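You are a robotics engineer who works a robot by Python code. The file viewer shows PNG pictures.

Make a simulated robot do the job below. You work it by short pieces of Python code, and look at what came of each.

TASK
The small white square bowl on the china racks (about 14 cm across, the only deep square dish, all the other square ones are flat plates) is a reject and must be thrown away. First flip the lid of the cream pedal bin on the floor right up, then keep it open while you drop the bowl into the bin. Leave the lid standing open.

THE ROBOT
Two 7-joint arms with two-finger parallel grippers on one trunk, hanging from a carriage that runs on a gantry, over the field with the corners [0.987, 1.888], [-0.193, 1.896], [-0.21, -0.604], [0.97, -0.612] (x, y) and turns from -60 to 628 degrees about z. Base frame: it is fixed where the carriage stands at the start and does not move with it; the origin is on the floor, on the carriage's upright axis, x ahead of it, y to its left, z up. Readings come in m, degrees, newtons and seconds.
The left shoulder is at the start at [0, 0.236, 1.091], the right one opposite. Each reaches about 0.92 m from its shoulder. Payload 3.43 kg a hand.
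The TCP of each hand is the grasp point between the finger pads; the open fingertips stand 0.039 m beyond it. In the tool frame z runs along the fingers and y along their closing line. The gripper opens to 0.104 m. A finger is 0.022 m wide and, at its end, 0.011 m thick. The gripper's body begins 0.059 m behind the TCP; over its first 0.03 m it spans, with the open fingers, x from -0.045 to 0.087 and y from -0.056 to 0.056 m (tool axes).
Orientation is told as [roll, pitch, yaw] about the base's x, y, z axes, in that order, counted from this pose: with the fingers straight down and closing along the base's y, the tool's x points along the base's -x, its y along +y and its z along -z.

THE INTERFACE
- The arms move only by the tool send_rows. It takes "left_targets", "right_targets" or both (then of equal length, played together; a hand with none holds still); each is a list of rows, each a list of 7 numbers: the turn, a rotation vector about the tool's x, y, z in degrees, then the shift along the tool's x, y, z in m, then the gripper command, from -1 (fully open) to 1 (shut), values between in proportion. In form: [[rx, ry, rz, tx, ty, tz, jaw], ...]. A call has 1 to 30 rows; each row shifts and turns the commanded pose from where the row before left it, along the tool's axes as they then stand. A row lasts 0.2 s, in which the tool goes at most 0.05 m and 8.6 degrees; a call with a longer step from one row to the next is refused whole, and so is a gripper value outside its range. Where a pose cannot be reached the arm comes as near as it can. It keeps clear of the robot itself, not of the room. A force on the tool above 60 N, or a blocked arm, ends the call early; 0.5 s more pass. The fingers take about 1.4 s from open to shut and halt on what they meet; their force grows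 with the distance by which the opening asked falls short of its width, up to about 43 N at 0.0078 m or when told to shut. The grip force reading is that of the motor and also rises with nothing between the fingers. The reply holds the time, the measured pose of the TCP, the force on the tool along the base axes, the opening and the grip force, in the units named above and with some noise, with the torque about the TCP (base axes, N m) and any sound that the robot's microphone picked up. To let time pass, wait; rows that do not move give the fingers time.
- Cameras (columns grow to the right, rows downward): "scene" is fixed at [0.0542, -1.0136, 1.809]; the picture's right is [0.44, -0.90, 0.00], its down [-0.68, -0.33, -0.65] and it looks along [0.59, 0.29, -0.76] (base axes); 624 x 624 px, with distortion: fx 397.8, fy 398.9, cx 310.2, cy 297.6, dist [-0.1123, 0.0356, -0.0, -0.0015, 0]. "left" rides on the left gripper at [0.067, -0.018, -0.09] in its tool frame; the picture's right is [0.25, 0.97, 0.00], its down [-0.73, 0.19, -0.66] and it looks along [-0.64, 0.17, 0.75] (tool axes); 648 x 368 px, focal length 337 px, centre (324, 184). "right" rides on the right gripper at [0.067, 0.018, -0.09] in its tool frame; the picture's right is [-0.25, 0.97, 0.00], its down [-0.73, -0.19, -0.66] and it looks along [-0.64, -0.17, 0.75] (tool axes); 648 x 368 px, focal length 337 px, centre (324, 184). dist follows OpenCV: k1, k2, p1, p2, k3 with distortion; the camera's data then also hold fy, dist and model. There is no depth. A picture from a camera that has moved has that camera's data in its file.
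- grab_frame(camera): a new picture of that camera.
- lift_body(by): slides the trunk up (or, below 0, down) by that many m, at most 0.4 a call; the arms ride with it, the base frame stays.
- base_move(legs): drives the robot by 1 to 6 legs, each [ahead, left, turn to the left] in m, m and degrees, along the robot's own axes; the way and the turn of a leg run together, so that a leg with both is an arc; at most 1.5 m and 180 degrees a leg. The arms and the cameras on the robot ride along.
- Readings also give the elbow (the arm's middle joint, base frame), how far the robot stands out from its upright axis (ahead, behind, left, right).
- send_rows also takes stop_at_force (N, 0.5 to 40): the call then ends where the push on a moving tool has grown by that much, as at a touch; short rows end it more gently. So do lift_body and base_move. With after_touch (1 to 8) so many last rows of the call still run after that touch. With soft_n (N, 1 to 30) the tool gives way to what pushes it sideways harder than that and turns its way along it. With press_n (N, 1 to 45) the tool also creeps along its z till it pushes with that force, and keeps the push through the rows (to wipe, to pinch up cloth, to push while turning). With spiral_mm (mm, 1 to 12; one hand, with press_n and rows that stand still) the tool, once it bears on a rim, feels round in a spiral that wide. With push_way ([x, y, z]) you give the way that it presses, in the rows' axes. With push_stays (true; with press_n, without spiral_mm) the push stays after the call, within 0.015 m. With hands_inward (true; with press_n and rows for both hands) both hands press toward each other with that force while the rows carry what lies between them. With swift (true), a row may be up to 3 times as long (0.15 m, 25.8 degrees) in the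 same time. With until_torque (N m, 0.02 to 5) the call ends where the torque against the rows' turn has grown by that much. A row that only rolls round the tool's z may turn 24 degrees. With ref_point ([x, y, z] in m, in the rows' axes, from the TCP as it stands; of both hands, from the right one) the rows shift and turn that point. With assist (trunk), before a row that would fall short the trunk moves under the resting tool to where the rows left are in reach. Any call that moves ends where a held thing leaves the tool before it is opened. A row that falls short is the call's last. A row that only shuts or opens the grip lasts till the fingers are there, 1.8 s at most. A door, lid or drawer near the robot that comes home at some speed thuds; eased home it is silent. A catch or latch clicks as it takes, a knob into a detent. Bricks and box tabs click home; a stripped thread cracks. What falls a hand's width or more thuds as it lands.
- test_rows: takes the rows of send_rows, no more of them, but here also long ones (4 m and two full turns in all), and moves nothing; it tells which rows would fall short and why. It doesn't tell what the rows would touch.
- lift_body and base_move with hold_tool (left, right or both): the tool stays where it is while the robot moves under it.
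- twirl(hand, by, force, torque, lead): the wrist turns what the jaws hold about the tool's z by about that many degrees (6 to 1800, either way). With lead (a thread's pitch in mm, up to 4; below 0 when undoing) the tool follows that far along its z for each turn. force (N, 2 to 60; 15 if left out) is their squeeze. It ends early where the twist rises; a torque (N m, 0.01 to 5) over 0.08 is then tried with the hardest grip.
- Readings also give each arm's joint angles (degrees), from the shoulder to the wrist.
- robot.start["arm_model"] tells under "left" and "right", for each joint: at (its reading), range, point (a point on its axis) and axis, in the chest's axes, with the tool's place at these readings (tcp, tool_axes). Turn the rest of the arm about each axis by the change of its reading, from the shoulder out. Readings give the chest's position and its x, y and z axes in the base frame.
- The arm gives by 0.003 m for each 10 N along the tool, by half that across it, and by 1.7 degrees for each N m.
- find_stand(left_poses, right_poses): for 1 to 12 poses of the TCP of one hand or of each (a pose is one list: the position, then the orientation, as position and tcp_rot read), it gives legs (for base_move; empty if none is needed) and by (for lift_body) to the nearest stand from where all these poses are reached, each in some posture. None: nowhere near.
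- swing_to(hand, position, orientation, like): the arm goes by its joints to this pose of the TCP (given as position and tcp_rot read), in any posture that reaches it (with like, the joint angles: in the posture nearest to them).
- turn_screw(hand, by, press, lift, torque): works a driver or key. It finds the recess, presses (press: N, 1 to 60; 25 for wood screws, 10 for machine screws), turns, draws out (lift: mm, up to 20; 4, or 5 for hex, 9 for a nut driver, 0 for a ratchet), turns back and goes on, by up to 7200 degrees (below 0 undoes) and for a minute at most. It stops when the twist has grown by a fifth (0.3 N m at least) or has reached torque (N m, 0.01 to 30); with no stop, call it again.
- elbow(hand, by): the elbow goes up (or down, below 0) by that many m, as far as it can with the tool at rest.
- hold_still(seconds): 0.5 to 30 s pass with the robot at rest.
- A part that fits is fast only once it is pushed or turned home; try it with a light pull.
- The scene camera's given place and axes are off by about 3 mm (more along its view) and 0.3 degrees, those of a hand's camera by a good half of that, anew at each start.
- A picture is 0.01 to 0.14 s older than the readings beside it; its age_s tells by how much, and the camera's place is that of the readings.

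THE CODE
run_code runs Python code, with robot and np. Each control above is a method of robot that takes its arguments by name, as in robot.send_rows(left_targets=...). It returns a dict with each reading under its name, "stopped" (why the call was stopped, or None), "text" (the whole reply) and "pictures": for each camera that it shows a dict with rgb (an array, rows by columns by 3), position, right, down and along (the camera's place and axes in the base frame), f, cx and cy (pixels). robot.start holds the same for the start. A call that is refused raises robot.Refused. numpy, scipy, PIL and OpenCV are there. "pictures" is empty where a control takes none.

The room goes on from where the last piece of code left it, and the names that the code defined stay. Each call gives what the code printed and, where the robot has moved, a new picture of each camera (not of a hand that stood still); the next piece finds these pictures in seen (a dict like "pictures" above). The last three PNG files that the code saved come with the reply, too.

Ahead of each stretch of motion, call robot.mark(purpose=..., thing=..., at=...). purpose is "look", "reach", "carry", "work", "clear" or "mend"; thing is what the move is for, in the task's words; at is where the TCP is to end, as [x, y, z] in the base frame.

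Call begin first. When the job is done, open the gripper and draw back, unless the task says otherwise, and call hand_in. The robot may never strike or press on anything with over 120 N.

Request:
begin()

```text
The code runs in /workdir/runs/start0.
time: 0.0
left_position: [0.4029, -0.0152, 0.7973]
left_tcp_rot: [-0.1, 0.1, 0.0]
left_contact_force: [-0.6, -0.2, -0.9]
left_ft_torque: [0.0, 0.0, -0.01]
left_gripper_width: 0.104
left_finger_force: 0.0
left_joint angles: [-31.9, -15.1, 75.3, 54.6, 64.4, -153.1, 96.4]
left_elbow: [0.1, 0.1738, 0.8867]
right_position: [0.295, -0.3739, 0.8284]
right_tcp_rot: [0.1, 0.0, 0.0]
right_contact_force: [0.2, 0.4, -0.3]
right_ft_torque: [0.03, -0.01, 0.03]
right_gripper_width: 0.104
right_finger_force: 0.0
right_joint angles: [24.9, -61.6, 93.9, 85.7, 105.8, 163.9, 80.9]
right_elbow: [-0.0209, -0.2258, 0.8987]
trunk travel left (down, up): [-0.105, 0.535]
robot x, y, heading: [-0.0025, -0.0011, 0.1]
stands out: [0.457, 0.216, 0.34, 0.439]
chest position: [-0.0007, 0.0004, 1.0909]
chest axes: [[1.0, 0.0, 0.0], [0.0, 1.0, 0.0], [0.0, 0.0, 1.0]]
at 0 s; pictures: scene, right, left
```

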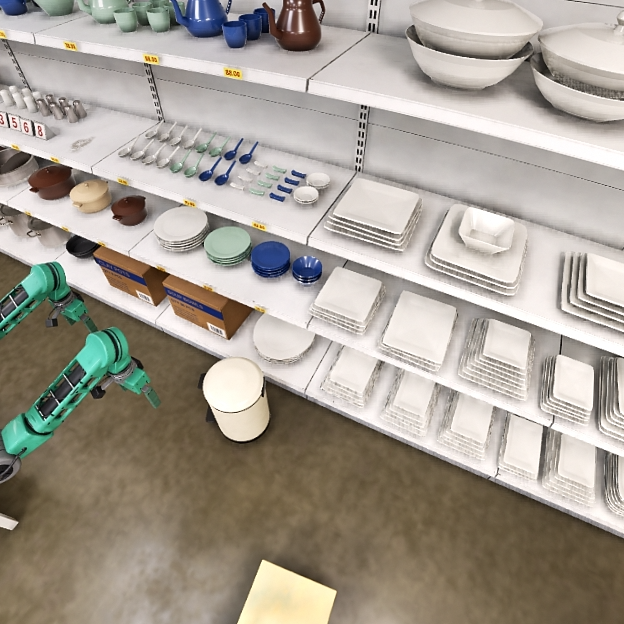

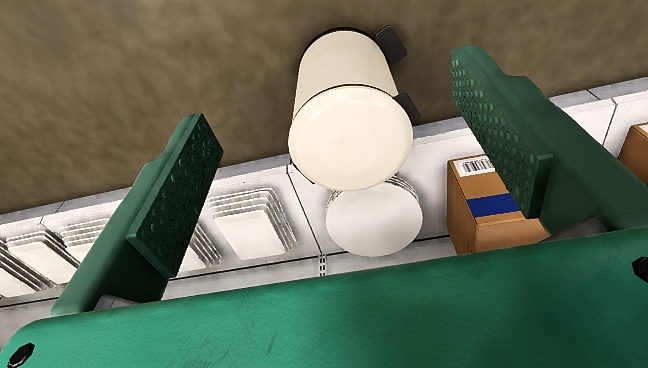

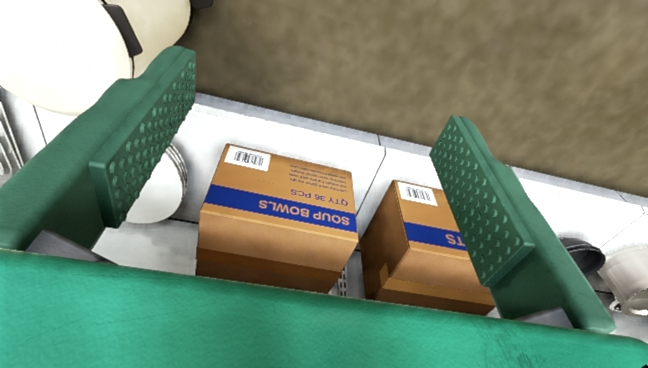

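```python
import cv2, json
from PIL import Image
s=robot.start
print({k:(v if k not in('pictures','text') else None) for k,v in s.items()})
for k,p in s['pictures'].items():
    print(k,{a:b for a,b in p.items() if a!='rgb'})
def crop(p,box,scale,name):
    im=Image.fromarray(p['rgb']).crop(box); im=im.resize((int(im.width*scale),int(im.height*scale)),Image.BICUBIC); im.save(name)
P0=s['pictures']
crop(P0['scene'],(170,330,310,470),7,'a.png')
crop(P0['scene'],(410,180,550,320),7,'b.png')
crop(P0['right'],(260,10,460,210),5,'c.png')
```

```text
{'stopped': None, 'text': None, 'time': 0.0, 'left_position': [0.4029, -0.0152, 0.7973], 'left_tcp_rot': [-0.1, 0.1, 0.0], 'left_contact_force': [-0.6, -0.2, -0.9], 'left_ft_torque': [0.0, 0.0, -0.01], 'left_gripper_width': 0.104, 'left_finger_force': 0.0, 'left_joint angles': [-31.9, -15.1, 75.3, 54.6, 64.4, -153.1, 96.4], 'left_elbow': [0.1, 0.1738, 0.8867], 'right_position': [0.295, -0.3739, 0.8284], 'right_tcp_rot': [0.1, 0.0, 0.0], 'right_contact_force': [0.2, 0.4, -0.3], 'right_ft_torque': [0.03, -0.01, 0.03], 'right_gripper_width': 0.104, 'right_finger_force': 0.0, 'right_joint angles': [24.9, -61.6, 93.9, 85.7, 105.8, 163.9, 80.9], 'right_elbow': [-0.0209, -0.2258, 0.8987], 'trunk travel left (down, up)': [-0.105, 0.535], 'robot x, y, heading': [-0.0025, -0.0011, 0.1], 'stands out': [0.457, 0.216, 0.34, 0.439], 'chest position': [-0.0007, 0.0004, 1.0909], 'chest axes': [[1.0, 0.0, 0.0], [0.0, 1.0, 0.0], [0.0, 0.0, 1.0]], 'pictures': None, 'arm_model': {'left': {'at': [-31.94, -15.1, 75.26, 54.58, 64.42, -153.08, 96.36], 'range': [[-107.0, 107.0], [-66.0, 124.0], [-26.0, 95.0], [2.0, 147.0], [-164.0, 164.0], [-164.0, 164.0], [-172.0, 172.0]], 'point': [[0.0, 0.2359, 0.1028], [0.0, 0.2359, 0.0], [-0.0357, 0.2582, -0.1561], [0.0991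, 0.1741, -0.204], [0.2053, 0.1079, -0.1876], [0.4027, -0.0151, -0.0805], [0.4027, -0.0151, -0.1505]], 'axis': [[0.0, 0.0, 1.0], [-0.529, -0.8486, 0.0], [-0.529, -0.8486, 0.0], [-0.529, -0.8486, 0.0], [-0.7707, 0.4805, -0.4185], [-0.8607, 0.0959, 0.5], [-0.0002, 0.0, 1.0]], 'slides': [False, False, False, False, False, False, False], 'tcp': [0.4027, -0.0151, -0.295], 'tool_axes': [[-1.0, 0.0001, -0.0002], [0.0001, 1.0, 0.0], [0.0002, 0.0, -1.0]]}, 'right': {'at': [24.94, -61.58, 93.93, 85.7, 105.83, 163.86, 80.9], 'range': [[-107.0, 107.0], [-66.0, 124.0], [-26.0, 95.0], [2.0, 147.0], [-164.0, 164.0], [-164.0, 164.0], [-172.0, 172.0]], 'point': [[0.0, -0.2359, 0.1028], [0.0, -0.2359, 0.0], [-0.1289, -0.1759, -0.0769], [-0.0217, -0.2258, -0.1935], [0.0907, -0.2781, -0.1699], [0.2956, -0.3734, -0.0495], [0.2956, -0.3734, -0.1195]], 'axis': [[0.0, 0.0, -1.0], [-0.4217, -0.9067, 0.0], [-0.4217, -0.9067, 0.0], [-0.4217, -0.9067, 0.0], [0.8002, -0.3721, 0.4703], [0.8551, -0.1371, -0.5], [0.0003, 0.0, -1.0]], 'slides': [False, False, False, False, False, False, False], 'tcp': [0.2957, -0.3734, -0.2639], 'tool_axes': [[-1.0, 0.0002, -0.0002], [0.0002, 1.0, 0.0], [0.0003, 0.0, -1.0]]}}}
scene {'position': array([ 0.0542, -1.0136,  1.809 ]), 'right': array([ 0.4386, -0.8987,  0.    ]), 'down': array([-0.6801, -0.3319, -0.6537]), 'along': array([ 0.5875,  0.2867, -0.7567]), 'f': 397.8, 'cx': 310.2, 'cy': 297.6, 'fy': 398.9, 'dist': array([-0.1123,  0.0356, -0.    , -0.0015,  0.    ]), 'model': 'radial', 'age_s': 0.068}
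right {'position': array([ 0.2282, -0.3567,  0.9172]), 'right': array([ 0.2513,  0.9679, -0.001 ]), 'down': array([ 0.7301, -0.1889,  0.6568]), 'along': array([ 0.6355, -0.1658, -0.7541]), 'f': 336.6, 'cx': 324.0, 'cy': 184.0, 'age_s': 0.031}
left {'position': array([ 0.3343, -0.0319,  0.8865]), 'right': array([-2.527e-01,  9.675e-01,  4.000e-04]), 'down': array([0.7302, 0.1905, 0.6561]), 'along': array([ 0.6347,  0.1661, -0.7547]), 'f': 336.6, 'cx': 324.0, 'cy': 184.0, 'age_s': 0.037}
at 0 s; pictures: a.png, b.png, c.png
```

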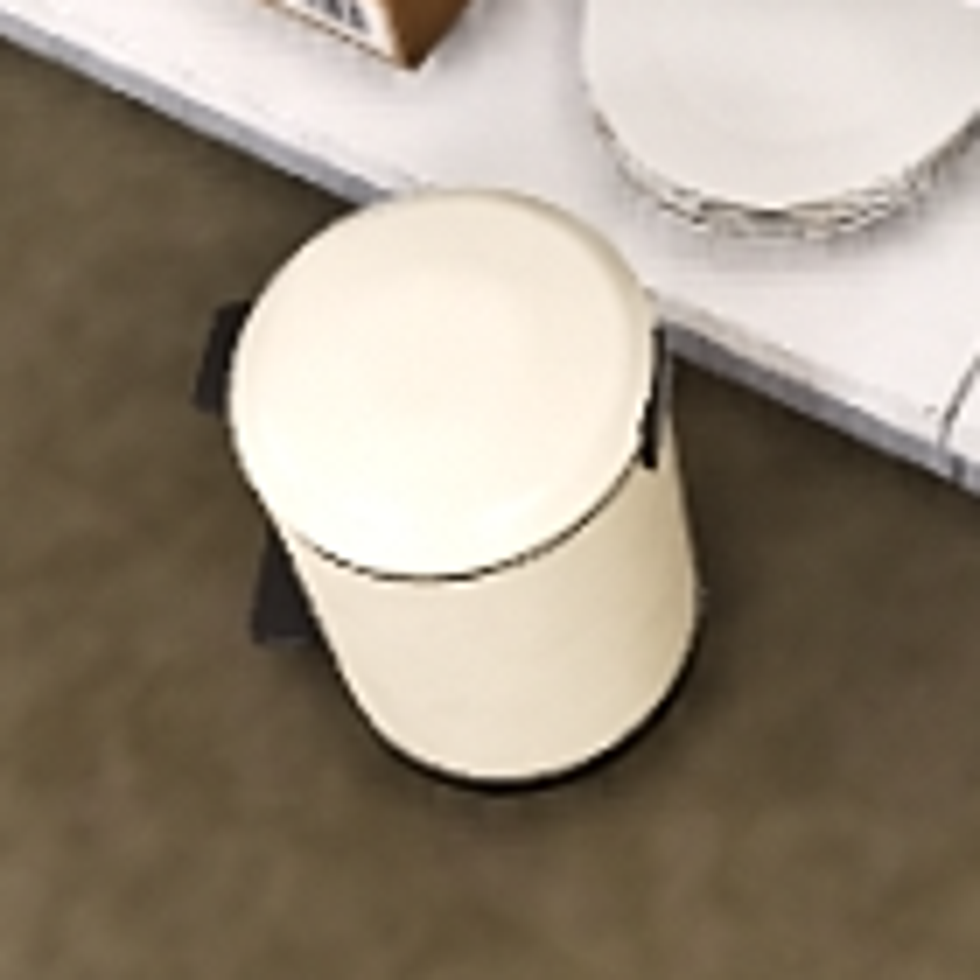

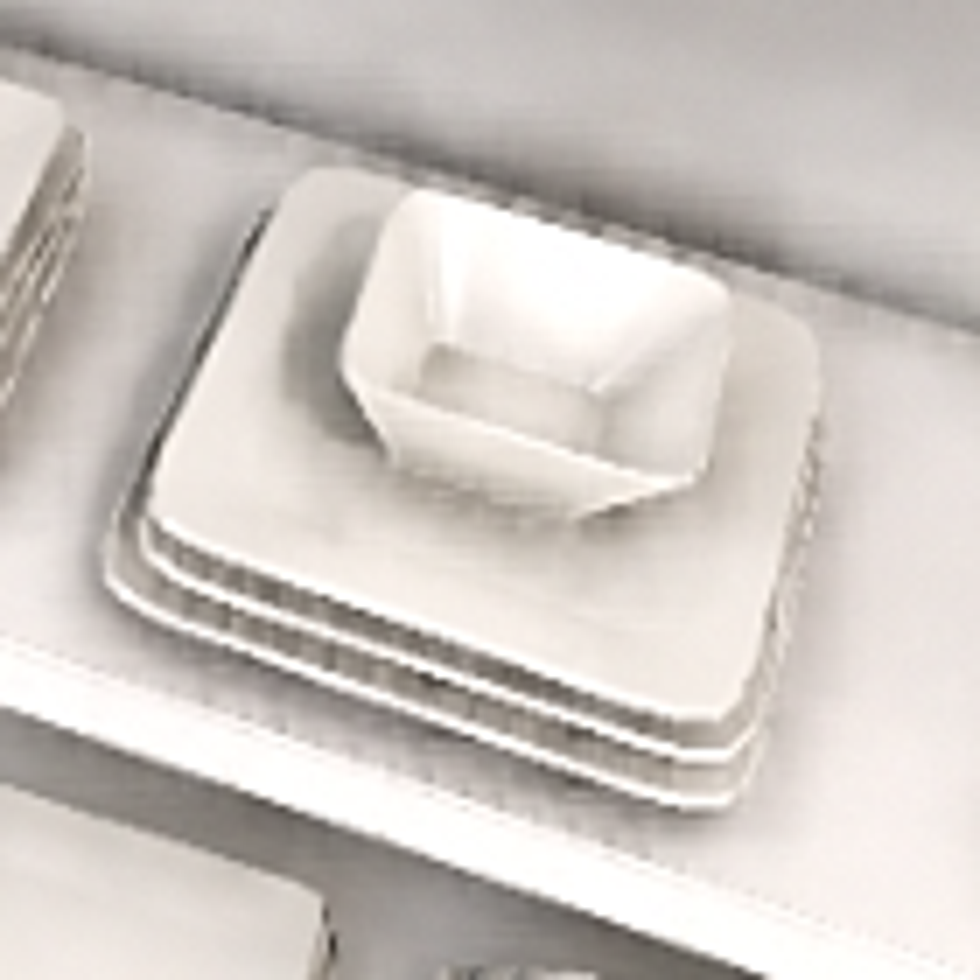

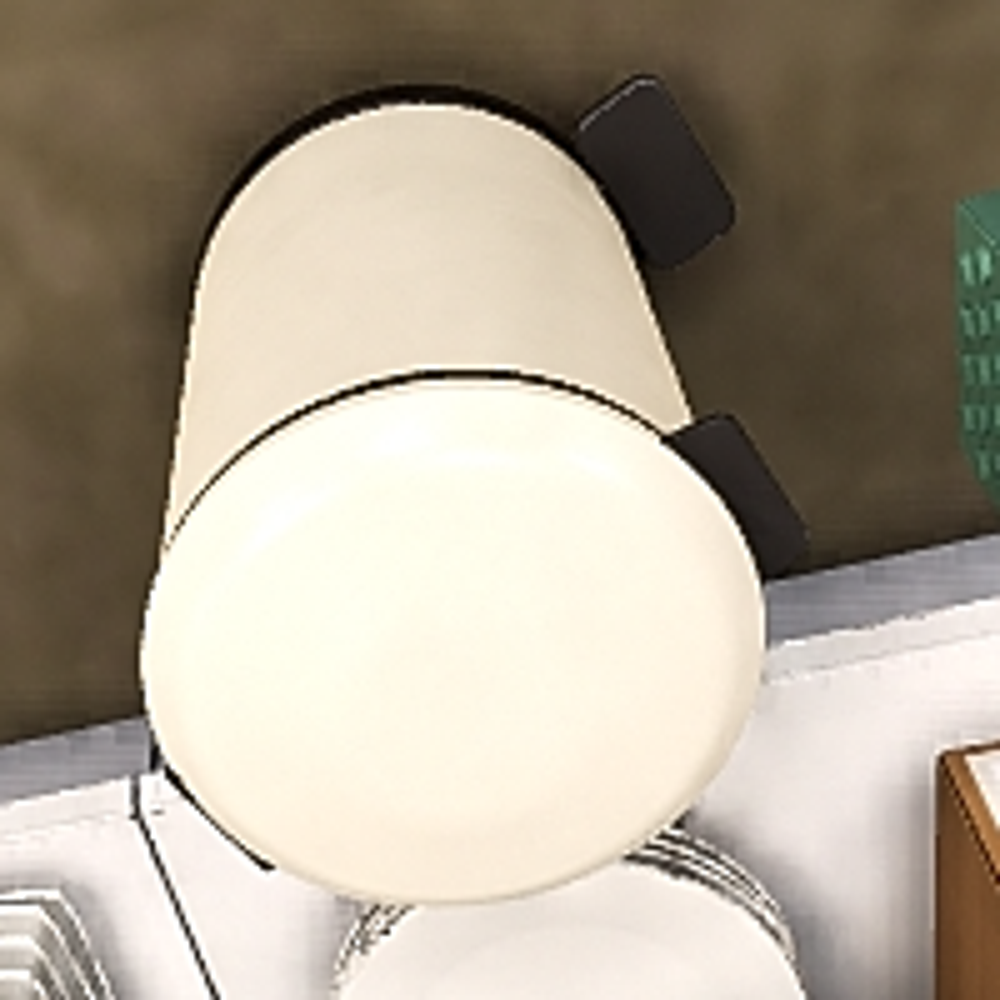

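```python
def ray(p,u,v):
    fx=p['f']; fy=p.get('fy',fx)
    if 'dist' in p:
        K=np.array([[fx,0,p['cx']],[0,fy,p['cy']],[0,0,1]])
        x,y=cv2.undistortPointsIter(np.array([[[u,v]]],float),K,np.array(p['dist'],float),None,None,(3,100,1e-10))[0,0]
    else: x,y=(u-p['cx'])/fx,(v-p['cy'])/fy
    d=np.array(p['along'])+x*np.array(p['right'])+y*np.array(p['down'])
    return np.array(p['position']),d/np.linalg.norm(d)
def proj(p,X):
    X=np.atleast_2d(X)-p['position']
    z=X@p['along']; x=X@p['right']/z; y=X@p['down']/z
    if 'dist' in p:
        k1,k2,p1,p2,k3=p['dist']; r2=x*x+y*y; c=1+k1*r2+k2*r2**2+k3*r2**3
        x,y=x*c+2*p1*x*y+p2*(r2+2*x*x), y*c+p1*(r2+2*y*y)+2*p2*x*y
    return np.c_[p['cx']+p['f']*x,p['cy']+p.get('fy',p['f'])*y]
def onz(p,u,v,z):
    o,d=ray(p,u,v); return o+d*(z-o[2])/d[2]
def tri(*obs):
    A=np.zeros((3,3));b=np.zeros(3);R=[]
    for p,u,v in obs:
        o,d=ray(p,u,v);M=np.eye(3)-np.outer(d,d);A+=M;b+=M@o;R.append((o,M))
    X=np.linalg.solve(A,b); return X,[round(float(np.linalg.norm(M@(X-o))),4) for o,M in R]
np.set_printoptions(precision=4,suppress=True)
crop(P0['left'],(0,0,240,140),5,'a.png')
crop(P0['scene'],(190,360,230,430),14,'b.png')
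crop(P0['right'],(365,15,435,135),8,'c.png')
```

```text
at 0 s; pictures: a.png, b.png, c.png
```

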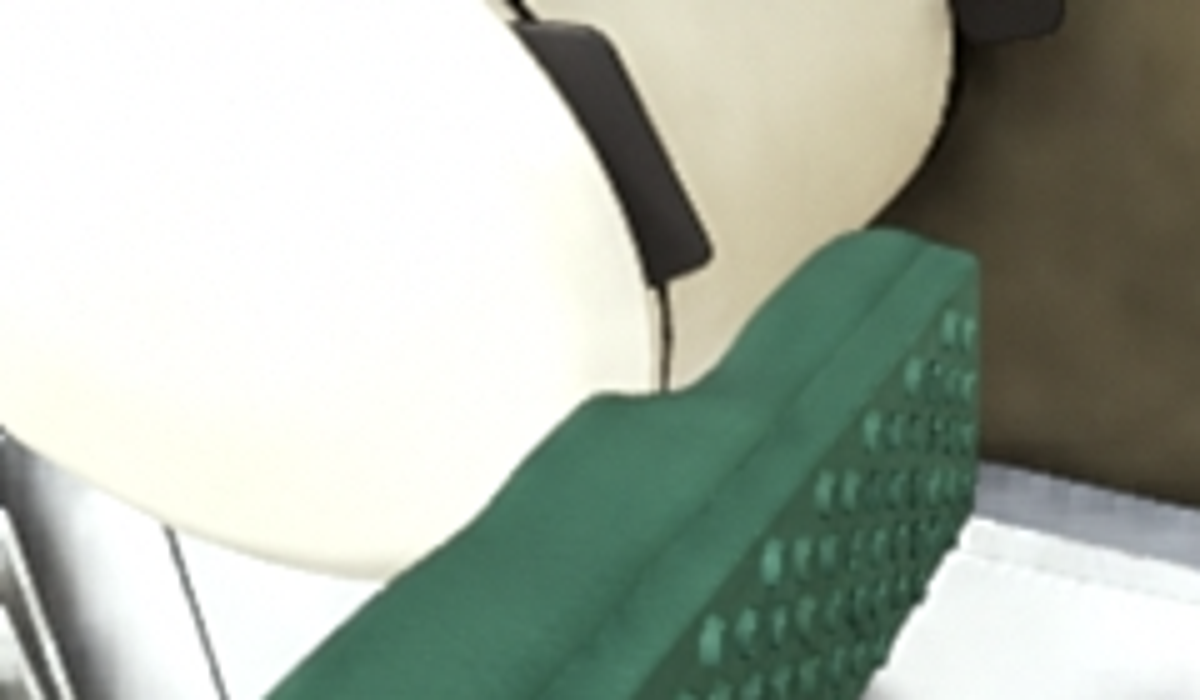

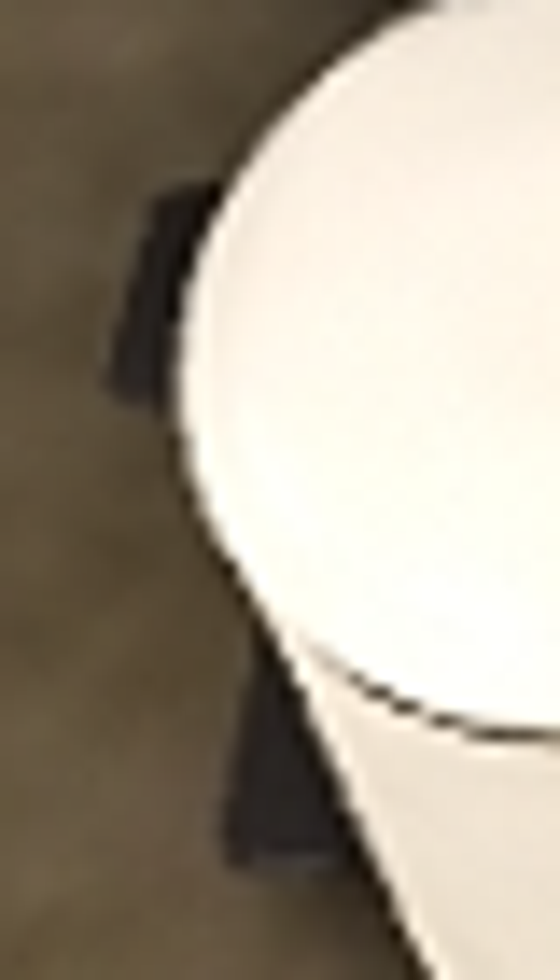

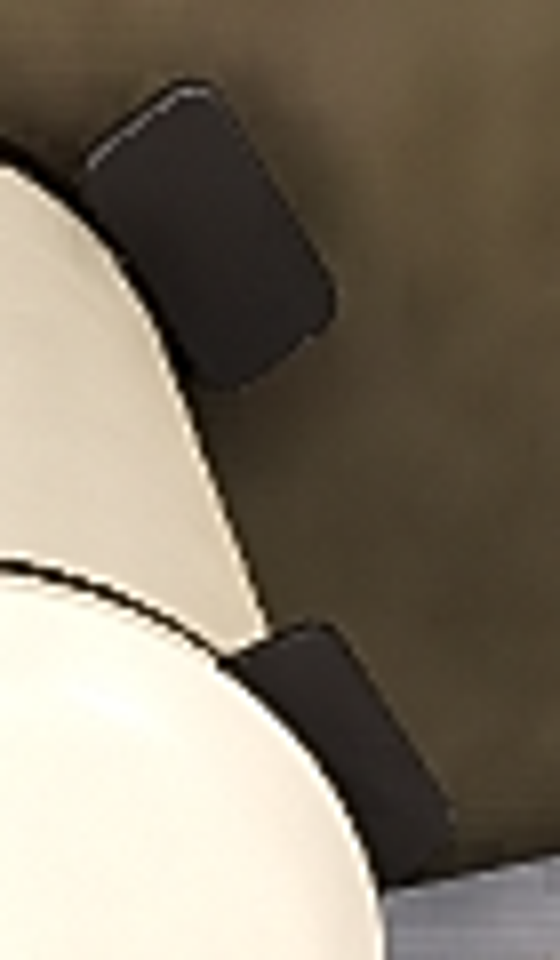

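```python
S,Rr,L=P0['scene'],P0['right'],P0['left']
def px(x,y,box,sc): return (box[0]+x/sc-0.5,box[1]+y/sc-0.5)
A=tri((L,*px(603,26,(0,0),5)),(Rr,*px(326,615,(365,15),8)),(S,*px(100,398,(190,360),14)))
B=tri((L,*px(718,260,(0,0),5)),(Rr,*px(463,835,(365,15),8)),(S,*px(158,190,(190,360),14)))
print(A,B)
print(tri((L,*px(603,26,(0,0),5)),(Rr,*px(326,615,(365,15),8))),tri((L,*px(718,260,(0,0),5)),(Rr,*px(463,835,(365,15),8))))
print('inner',tri((L,*px(512,22,(0,0),5)),(Rr,*px(218,662,(365,15),8))))
print('pedal',tri((Rr,*px(198,72,(365,15),8)),(S,*px(218,868,(190,360),14))), tri((Rr,*px(345,308,(365,15),8)),(L,*px(1064,32,(0,0),5))))
print('hinge',tri((Rr,*px(158,768,(260,10),5)),(S,*px(652,462,(170,330),7))),tri((Rr,*px(270,868,(260,10),5)),(S,*px(662,328,(170,330),7))))
# seam circle
from scipy.optimize import least_squares
seamR=[px(x,y,(260,10),5) for x,y in [(168,545),(200,497),(250,447),(300,414),(380,383),(460,373),(540,382),(600,402),(660,435)]]
seamS=[px(x,y,(170,330),7) for x,y in [(305,540),(360,568),(430,578),(500,567),(560,537),(610,497),(635,462)]]
seamL=[px(x,y,(0,0),5) for x,y in [(662,290),(668,340),(664,385),(520,8)]]
def res(q):
    r=[]
    for p,pts in((Rr,seamR),(S,seamS),(L,seamL)):
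        for u,v in pts: r.append(np.linalg.norm(onz(p,u,v,q[2])[:2]-q[:2])-q[3])
    return r
o=least_squares(res,[0.55,-0.4,0.3,0.11]);print(o.x,o.fun)
```

```text
(array([ 0.5248, -0.2779,  0.3722]), [0.005, 0.011, 0.0133]) (array([ 0.5878, -0.2528,  0.3705]), [0.0068, 0.0102, 0.0147])
(array([ 0.5274, -0.2843,  0.3521]), [0.0001, 0.0001]) (array([ 0.59  , -0.2582,  0.3532]), [0.0013, 0.0013])
inner (array([ 0.5327, -0.3092,  0.3524]), [0.0, 0.0])
pedal (array([ 0.4926, -0.2704,  0.1111]), [0.0102, 0.0102]) (array([ 0.5887, -0.2281,  0.0397]), [0.0009, 0.0009])
hinge (array([ 0.6231, -0.5265,  0.3705]), [0.0052, 0.0052]) (array([ 0.6929, -0.4937,  0.3727]), [0.012, 0.012])
[ 0.608  -0.391   0.3807  0.1273] [ 0.0084  0.0088  0.0092  0.009   0.0078  0.0052  0.0014 -0.0022 -0.0059
 -0.0151 -0.013  -0.0102 -0.0068 -0.0047 -0.0007  0.0008  0.002   0.0007
 -0.0014  0.0066]
at 0 s; pictures: none, as the robot has not moved
```

```python
def res(q):
    r=[]
    for p,pts in((Rr,seamR),(L,seamL)):
        for u,v in pts: r.append(np.linalg.norm(onz(p,u,v,q[2])[:2]-q[:2])-q[3])
    return r
o=least_squares(res,[0.55,-0.4,0.3,0.11]);print(o.x,o.fun)
baseR=[px(x,y,(260,10),5) for x,y in [(205,245),(240,180),(300,120),(360,92),(420,84),(480,93),(540,122)]]
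def res2(q): return [np.linalg.norm(onz(Rr,u,v,0.0)[:2]-q[:2])-q[2] for u,v in baseR]
o2=least_squares(res2,[0.55,-0.4,0.11]);print(o2.x,o2.fun)
print(proj(S,[[0.5274,-0.2843,0.3521],[0.59,-0.2582,0.3532]]),px(100,398,(190,360),14),px(158,190,(190,360),14))
for h in('left','right'):
    t=np.array(s[h+'_position'])
    print(h,proj(S,[t+[0,0.057,-0.039],t+[0,-0.057,-0.039]]))
crop(S,(0,240,200,440),5,'a.png')
crop(S,(200,130,624,560),2.6,'b.png')
crop(Rr,(0,0,648,368),2,'c.png')
```

```text
[ 0.6154 -0.4044  0.3401  0.1232] [ 0.0005 -0.0004 -0.0003 -0.0001  0.0003  0.0002 -0.0002 -0.0004  0.0002
 -0.0003  0.0002 -0.0001  0.0002]
[ 0.6102 -0.405   0.1194] [ 0.0007 -0.0012 -0.      0.0005  0.0003  0.     -0.0003]
[[199.6096 393.7215]
 [203.272  378.8429]] (196.64285714285714, 387.92857142857144) (200.78571428571428, 373.07142857142856)
left [[ 75.6561 326.9592]
 [ 99.3406 339.4314]]
right [[128.9969 392.2942]
 [159.6215 409.2277]]
at 0 s; pictures: a.png, b.png, c.png
```

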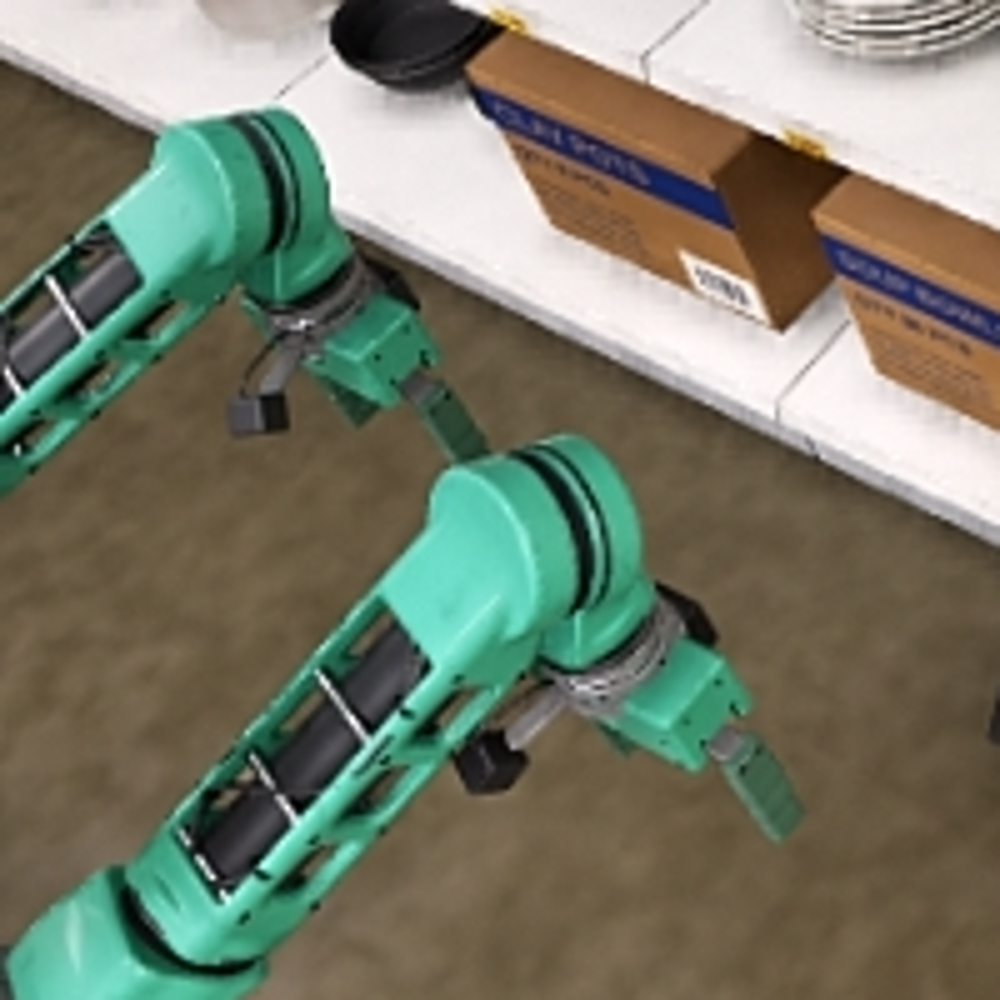

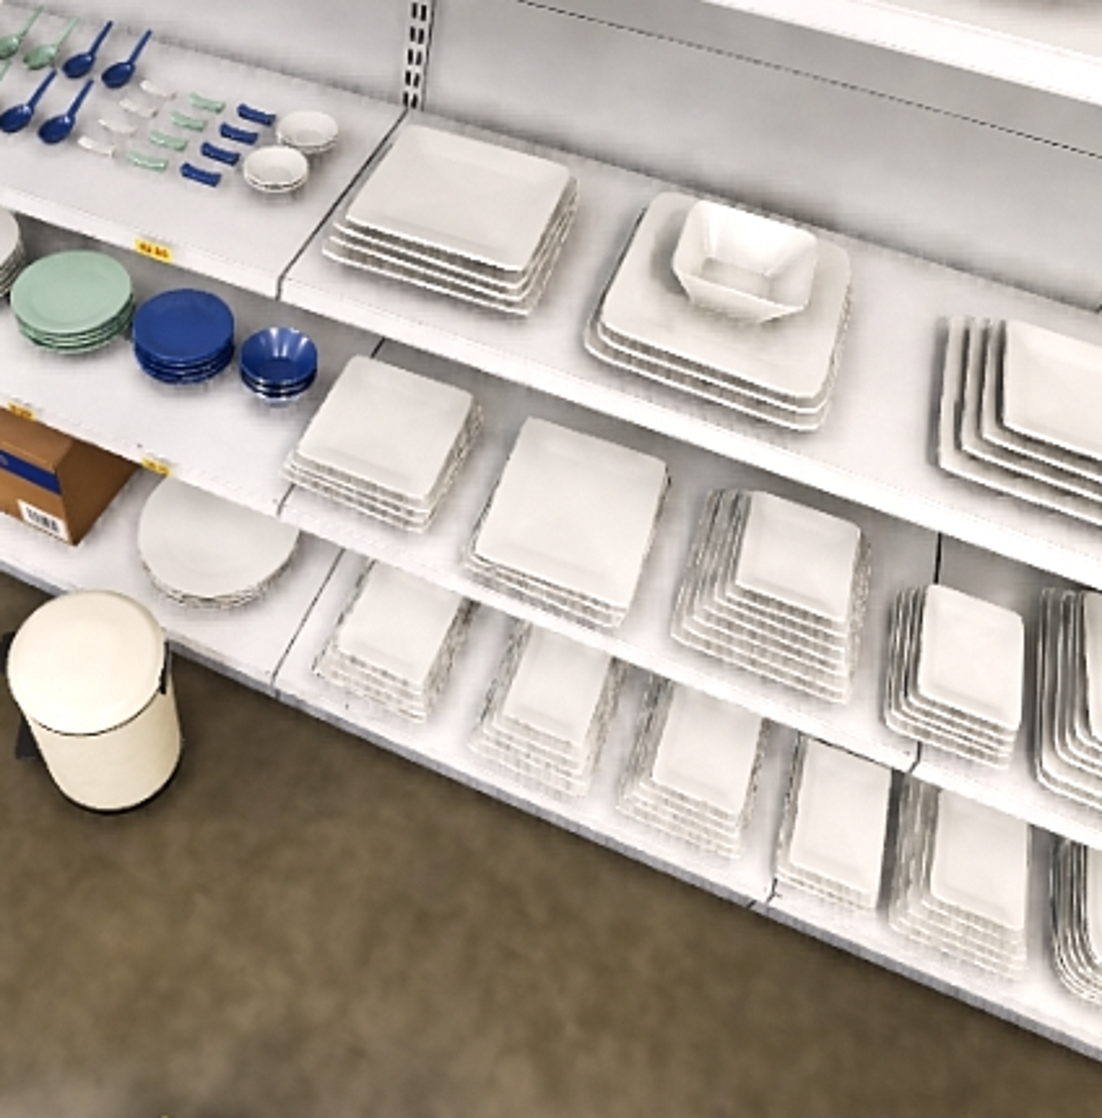

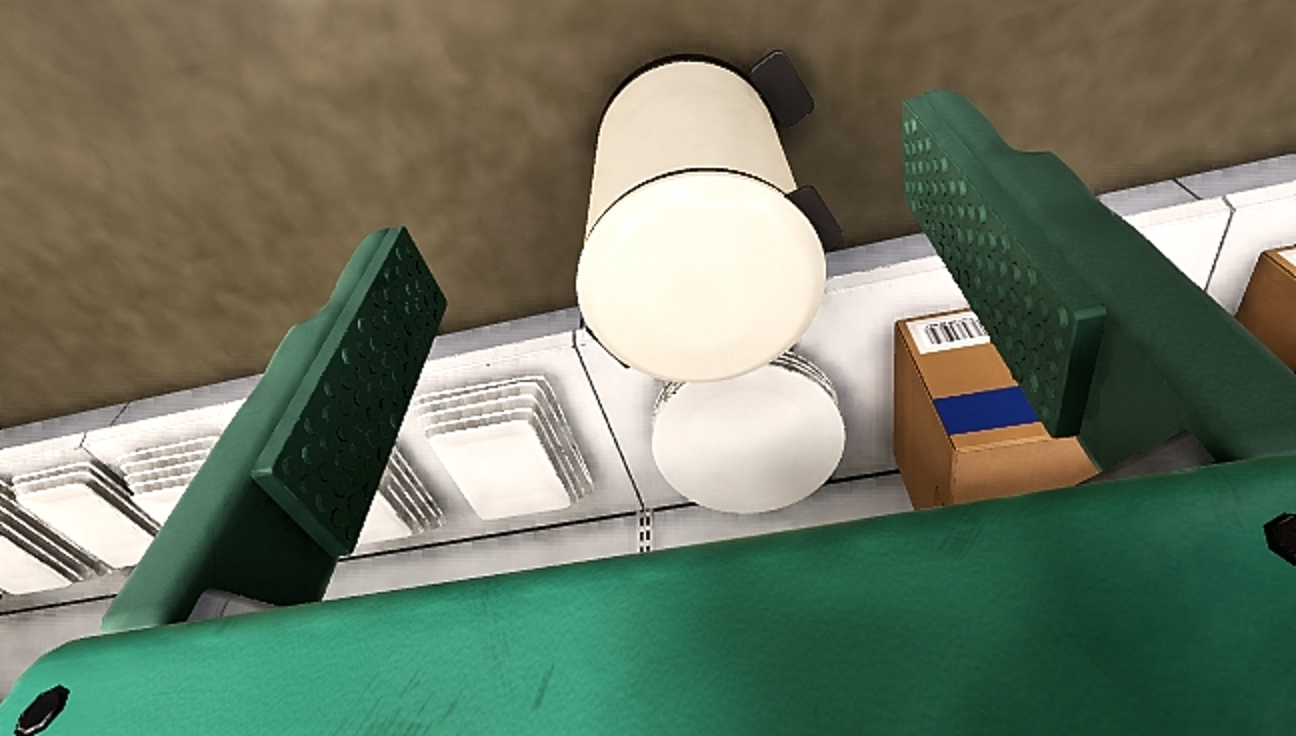

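```python
from scipy.spatial.transform import Rotation as Ro, Slerp
def rotcam(p,rv):
    q=dict(p);R=Ro.from_rotvec(rv).as_matrix()
    for k in('right','down','along'): q[k]=R@np.array(p[k])
    return q
known=[([0.5274,-0.2843,0.3521],px(100,398,(190,360),14)),([0.59,-0.2582,0.3532],px(158,190,(190,360),14)),
 (np.array(s['right_position'])+[0,-0.06,-0.039],px(793,828,(0,240),5))]
pairs=[((Rr,*px(576,346,(0,0),2)),px(276,676,(200,130),2.6)),((Rr,*px(82,446,(0,0),2)),px(773,877,(200,130),2.6)),((Rr,*px(1232,210,(0,0),2)),px(778,405,(0,240),5))]
print(tri((Rr,*px(1232,210,(0,0),2)),(L,385,154)))
known.append((tri((Rr,*px(1232,210,(0,0),2)),(L,385,154))[0],px(778,405,(0,240),5)))
def r3(rv):
    c=rotcam(S,rv);r=[]
    for X,uv in known: r+=list(proj(c,X)[0]-uv)
    for a,uv in pairs:
        o1,d1=ray(*a);o2,d2=ray(c,*uv);n=np.cross(d1,d2);r.append((o1-o2)@n/np.linalg.norm(n)*200)
    for u,v in seamS: r.append(100*(np.linalg.norm(onz(c,u,v,0.3401)[:2]-[0.6154,-0.4044])-0.1232))
    return r+list(rv*100)
o=least_squares(r3,np.zeros(3));print(np.degrees(o.x),o.fun); rvS=o.x; S2=rotcam(S,rvS)
for a,uv in pairs: print(tri(a,(S2,*uv)))
```

```text
(array([0.8307, 0.2765, 0.1137]), [0.0013, 0.0013])
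[-0.4269  0.8272 -0.7297] [ 0.5884  0.3575 -0.0882  0.336   0.1827 -0.426  -0.4649  0.5105  1.536
 -1.366   0.0506  0.1672  0.1064  0.0227 -0.0146 -0.156  -0.0491 -0.0815
 -0.7451  1.4437 -1.2735]
(array([ 0.8216, -0.6286,  0.1215]), [0.0038, 0.0038])
(array([ 0.8194, -1.5181,  0.1323]), [0.0034, 0.0034])
(array([0.8435, 0.2913, 0.0945]), [0.0001, 0.0001])
at 0 s; pictures: none, as the robot has not moved
```

```python
def onp(p,u,v,ax,val):
    o,d=ray(p,u,v); return o+d*(val-o[ax])/d[ax]
crop(S,(280,0,420,200),5,'a.png')
crop(S,(280,200,420,410),5,'b.png')
for c in (S,S2):
  for n,uv in dict(base=px(276,676,(200,130),2.6),s1f=px(278,512,(200,130),2.6),s2f=px(281,279,(200,130),2.6),s2fl=px(278,299,(200,130),2.6),s2b=px(408,110,(200,130),2.6),s3f=(308,79),s3fl=(306.5,92),s3b=(369,33)).items():
    print(n,onp(c,*uv,1,-0.623))
rim=[px(x,y,(410,180),7) for x,y in [(400,182),(738,278),(705,492),(332,378)]]
for z in(0.95,1.0,1.05,1.1):
    Q=np.array([onz(S2,u,v,z) for u,v in rim]);print(z,Q.mean(0),np.linalg.norm(Q-np.roll(Q,1,0),axis=1));print(Q)
```

```text
base [ 0.8084 -0.623   0.1968]
s1f [ 0.8234 -0.623   0.6512]
s2f [ 0.8375 -0.623   1.0617]
s2fl [ 0.8297 -0.623   1.0387]
s2b [ 1.2207 -0.623   1.0628]
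s3f [ 0.8449 -0.623   1.4941]
s3fl [ 0.8373 -0.623   1.4692]
s3b [ 1.2228 -0.623   1.4978]
base [ 0.8328 -0.623   0.0883]
s1f [ 0.8489 -0.623   0.5795]
s2f [ 0.8638 -0.623   1.016 ]
s2fl [ 0.8554 -0.623   0.992 ]
s2b [ 1.2788 -0.623   1.0009]
s3f [ 0.8712 -0.623   1.4689]
s3fl [ 0.8632 -0.623   1.4433]
s3b [ 1.2771 -0.623   1.4627]
0.95 [ 1.2486 -1.1189  0.95  ] [0.1707 0.1729 0.1723 0.1772]
[[ 1.3336 -1.0324  0.95  ]
 [ 1.3352 -1.2053  0.95  ]
 [ 1.1629 -1.2076  0.95  ]
 [ 1.1629 -1.0303  0.95  ]]
1.0 [ 1.1791 -1.1128  1.    ] [0.1608 0.1629 0.1623 0.1669]
[[ 1.2591 -1.0313  1.    ]
 [ 1.2606 -1.1942  1.    ]
 [ 1.0984 -1.1963  1.    ]
 [ 1.0984 -1.0294  1.    ]]
1.05 [ 1.1096 -1.1067  1.05  ] [0.1508 0.1528 0.1522 0.1566]
[[ 1.1846 -1.0302  1.05  ]
 [ 1.1861 -1.183   1.05  ]
 [ 1.0338 -1.185   1.05  ]
 [ 1.0338 -1.0284  1.05  ]]
1.1 [ 1.0401 -1.1005  1.1   ] [0.1409 0.1427 0.1422 0.1463]
[[ 1.1102 -1.0291  1.1   ]
 [ 1.1115 -1.1719  1.1   ]
 [ 0.9693 -1.1737  1.1   ]
 [ 0.9693 -1.0274  1.1   ]]
at 0 s; pictures: a.png, b.png
```

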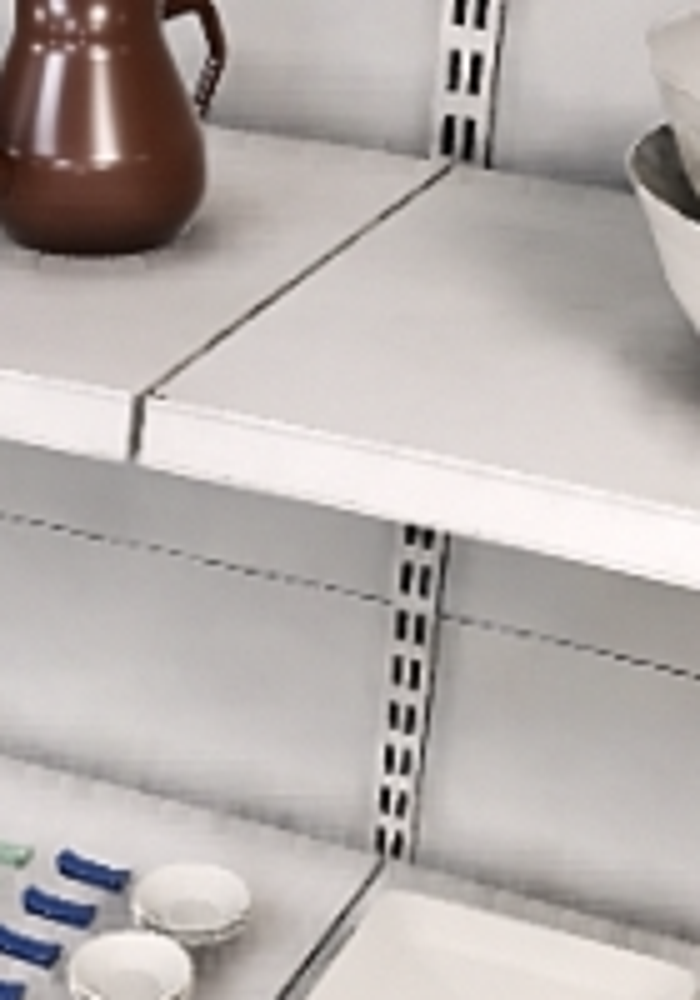

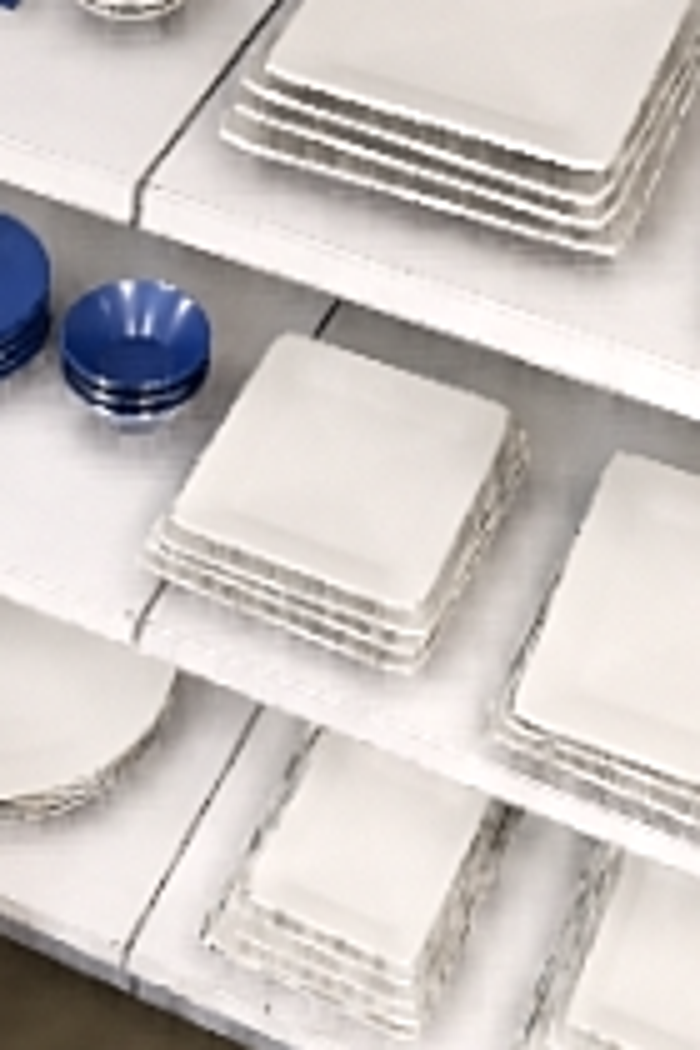

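```python
R0=np.diag([-1.,1,-1])
def Rm(rpy): return Ro.from_euler('xyz',rpy,degrees=True).as_matrix()@R0
def rpy(R): return Ro.from_matrix(R@R0).as_euler('xyz',degrees=True)
AM=s['arm_model']
def fk(h,q):
    m=AM[h];R=np.eye(3);t=np.zeros(3);pts=[]
    for i in range(7):
        p=np.array(m['point'][i]);a=np.array(m['axis'][i]);a=a/np.linalg.norm(a)
        pts.append(R@p+t)
        Ri=Ro.from_rotvec(a*np.radians(q[i]-m['at'][i])).as_matrix()
        t=R@(p-Ri@p)+t;R=R@Ri
    return R@np.array(m['tcp'])+t,R@np.array(m['tool_axes']).T,np.array(pts)
def ik(h,p,R,q0,chest,head=0):
    Rc=Ro.from_euler('z',head,degrees=True).as_matrix()
    p=Rc.T@(np.array(p)-chest);R=Rc.T@R;rg=np.array(AM[h]['range'])
    def f(q):
        a,b,_=fk(h,q);return np.r_[(a-p)*1000,np.degrees(Ro.from_matrix(b.T@R).as_rotvec())*3,(q-q0)*0.02]
    o=least_squares(f,np.clip(q0,rg[:,0]+.1,rg[:,1]-.1),bounds=(rg[:,0],rg[:,1]))
    return o.x,np.linalg.norm(o.fun[:6]),fk(h,o.x)[2]@Rc.T+chest
C=np.array([0.6150,-0.4045,0]); tab=np.array([0.5587,-0.2713,0.3525])
yawb=22.8; n=np.array([-np.sin(np.radians(yawb)),np.cos(np.radians(yawb)),0]); e=np.array([n[1],-n[0],0]); Z=np.array([0,0,1.])
def loc(X): X=np.array(X)-C; return np.array([X@e,X@n,X[2]])
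for a,b in(((158,768),(652,462)),((270,868),(662,328))):
    X,r=tri((Rr,*px(*a,(260,10),5)),(S2,*px(*b,(170,330),7)));print(loc(X),r,loc(onz(Rr,*px(*a,(260,10),5),0.35)),loc(onz(S2,*px(*b,(170,330),7),0.35)))
print(loc(tab))
print('yellow',[onz(S2,u,v,z) for z in(0,0.4,0.8) for u,v in((262,560),(336,590))])
print('white',[onz(S2,15,525,z) for z in(0,0.9,1.1,1.3)])
H=C-0.126*n+0.345*Z
def lidpose(th,pitch,r=0.294,hh=0.01):
    t=np.radians(th);u=n*np.cos(t)+Z*np.sin(t);w=-n*np.sin(t)+Z*np.cos(t)
    return H+r*u+hh*w,Rm([-(90-pitch),0,yawb])
for ch in([0.27,-0.45,0.99],[0.27,-0.35,0.99]):
    q=np.array(s['left_joint angles']);ch=np.array(ch)
    p0=np.array(s['left_position'])+ch-[0,0,1.091];p1,R1=lidpose(0,15,0.35,0.025)
    sl=Slerp([0,1],Ro.from_matrix([R0,R1]))
    for t in np.linspace(0,1,8):
        q,er,pts=ik('left',p0+(p1-p0)*t,sl(t).as_matrix(),q,ch);print(round(t,2),q.round(0),round(er,2))
    for th in range(0,101,20):
        q,er,pts=ik('left',*lidpose(th,15+th*0.85),q,ch);print(th,q.round(0),round(er,2),pts[3],pts[5])
```

```text
[-0.0435 -0.1238  0.3517] [0.007, 0.007] [-0.0347 -0.1261  0.35  ] [-0.0504 -0.1245  0.35  ]
[ 0.0343 -0.1209  0.354 ] [0.0008, 0.0008] [ 0.038  -0.1232  0.35  ] [ 0.0356 -0.1205  0.35  ]
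[-0.0003  0.1446  0.3525]
yellow [array([ 0.1256, -0.772 , -0.    ]), array([ 0.1566, -1.0763,  0.    ]), array([ 0.1098, -0.8254,  0.4   ]), array([ 0.134 , -1.0624,  0.4   ]), array([ 0.094 , -0.8788,  0.8   ]), array([ 0.1113, -1.0486,  0.8   ])]
white [array([-0.2406,  0.2238,  0.    ]), array([-0.0939, -0.3918,  0.9   ]), array([-0.0613, -0.5286,  1.1   ]), array([-0.0287, -0.6654,  1.3   ])]
0.0 [ -32.  -15.   76.   54.   65. -153.   97.] 0.0
0.14 [ -25.  -29.   67.   75.   60. -136.   82.] 0.01
0.29 [ -16.  -39.   58.   89.   59. -118.   66.] 0.01
0.43 [  -5.  -46.   50.   95.   63. -105.   48.] 0.01
0.57 [  9. -48.  43.  93.  73. -99.  30.] 0.01
0.71 [  23.  -44.   37.   84.   86. -104.   16.] 0.01
0.86 [  37.  -35.   32.   70.   98. -114.    8.] 0.01
1.0 [  49.  -20.   23.   51.  107. -126.    2.] 0.01
0 [  38.  -20.   20.   51.  106. -112.   -5.] 0.0 [ 0.2572 -0.2241  0.6765] [ 0.4696 -0.0586  0.4105]
20 [  27.  -44.   33.   85.   90. -103.   16.] 0.01 [ 0.1753 -0.2632  0.7082] [ 0.4876 -0.1014  0.5686]
40 [  6. -53.  42. 103.  69. -97.  44.] 0.01 [ 0.1486 -0.226   0.7265] [ 0.5245 -0.1892  0.7035]
60 [ -18.  -45.   56.   97.   54. -111.   80.] 0.01 [ 0.2237 -0.1992  0.7237] [ 0.5764 -0.3127  0.8006]
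80 [ -34.  -22.   65.   68.   53. -134.  107.] 0.02 [ 0.3342 -0.2568  0.7472] [ 0.6378 -0.4585  0.8492]
100 [ -43.   17.   50.   35.   52. -143.  121.] 0.02 [ 0.4247 -0.3564  0.8054] [ 0.7019 -0.6111  0.844 ]
0.0 [ -32.  -15.   76.   54.   65. -153.   97.] 0.0
0.14 [ -27.  -27.   67.   74.   59. -135.   83.] 0.01
0.29 [ -20.  -37.   58.   87.   57. -117.   68.] 0.01
0.43 [ -13.  -44.   50.   93.   59. -100.   52.] 0.01
0.57 [ -3. -48.  42.  93.  68. -89.  35.] 0.01
0.71 [  7. -47.  36.  88.  81. -87.  17.] 0.01
0.86 [ 19. -41.  29.  77.  95. -94.   4.] 0.01
1.0 [  31.  -30.   21.   61.  107. -106.   -5.] 0.01
0 [ 16. -27.  19.  58. 109. -89. -12.] 0.01 [ 0.2141 -0.1297  0.6804] [ 0.4696 -0.0586  0.4105]
20 [  3. -49.  33.  89.  84. -76.  16.] 0.02 [ 0.1403 -0.1217  0.7174] [ 0.4876 -0.1014  0.5686]
40 [-16. -53.  45. 100.  56. -80.  56.] 0.02 [ 0.1623 -0.0823  0.727 ] [ 0.5245 -0.1892  0.7035]
60 [ -33.  -38.   60.   85.   46. -105.   91.] 0.01 [ 0.265  -0.1109  0.7266] [ 0.5764 -0.3127  0.8006]
80 [ -43.   -7.   61.   54.   48. -128.  112.] 0.02 [ 0.3683 -0.2062  0.7661] [ 0.6378 -0.4585  0.8492]
100 [ -49.   45.   26.   22.   43. -129.  118.] 0.03 [ 0.4538 -0.3257  0.8597] [ 0.7019 -0.6111  0.844 ]
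at 0 s; pictures: none, as the robot has not moved
```

```python
pre,Rpre=lidpose(0,15,0.345,0.022)
robot.mark(purpose='reach',thing='lid of the pedal bin',at=[float(x) for x in pre])
r=robot.base_move(legs=[[0.27,-0.45,0]]);print(r['text'])
if not r['stopped']:
    Pa={c:robot.grab_frame(camera=c)['pictures'][c] for c in('left','right','scene')}
    r=robot.lift_body(by=-0.095);print(r['text'])
```

```text
time: 3.6
left_position: [0.6737, -0.4685, 0.7963]
left_tcp_rot: [-0.1, 0.1, -0.1]
left_contact_force: [-0.1, 0.1, 0.0]
left_ft_torque: [0.02, -0.02, 0.0]
left_gripper_width: 0.104
left_finger_force: 0.1
left_joint angles: [-31.9, -15.1, 75.3, 54.6, 64.4, -153.1, 96.4]
left_elbow: [0.372, -0.2777, 0.8869]
right_position: [0.5671, -0.8259, 0.8275]
right_tcp_rot: [0.1, 0.0, -0.1]
right_contact_force: [0.1, -0.2, -0.1]
right_ft_torque: [0.06, 0.01, 0.02]
right_gripper_width: 0.104
right_finger_force: 0.0
right_joint angles: [24.9, -61.6, 93.9, 85.7, 105.8, 163.9, 80.9]
right_elbow: [0.2496, -0.6818, 0.8969]
trunk travel left (down, up): [-0.105, 0.535]
robot x, y, heading: [0.2724, -0.4531, 0.0]
stands out: [0.456, 0.216, 0.34, 0.439]
chest position: [0.2726, -0.4518, 1.0912]
chest axes: [[1.0, -0.0014, -0.0002], [0.0014, 1.0, 0.0001], [0.0002, -0.0001, 1.0]]
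time: 5.3
left_position: [0.6758, -0.469, 0.7019]
left_tcp_rot: [-0.1, 0.1, -0.1]
left_contact_force: [0.7, 0.1, 0.4]
left_ft_torque: [0.0, -0.03, 0.0]
left_gripper_width: 0.104
left_finger_force: 0.1
left_joint angles: [-31.9, -14.6, 73.5, 56.0, 64.8, -153.5, 96.7]
left_elbow: [0.3754, -0.2803, 0.7905]
right_position: [0.5668, -0.8278, 0.7335]
right_tcp_rot: [0.1, 0.0, -0.1]
right_contact_force: [0.2, -0.9, -0.2]
right_ft_torque: [-0.01, -0.03, 0.01]
right_gripper_width: 0.104
right_finger_force: 0.1
right_joint angles: [25.0, -60.9, 92.8, 86.1, 105.8, 163.9, 80.8]
right_elbow: [0.2484, -0.6794, 0.804]
trunk travel left (down, up): [-0.01, 0.63]
robot x, y, heading: [0.2725, -0.4533, 0.0]
stands out: [0.457, 0.215, 0.34, 0.439]
chest position: [0.2719, -0.4529, 0.9989]
chest axes: [[1.0, -0.0014, 0.0], [0.0014, 1.0, 0.0], [0.0, 0.0, 1.0]]
at 5 s; pictures: scene, right, left
```

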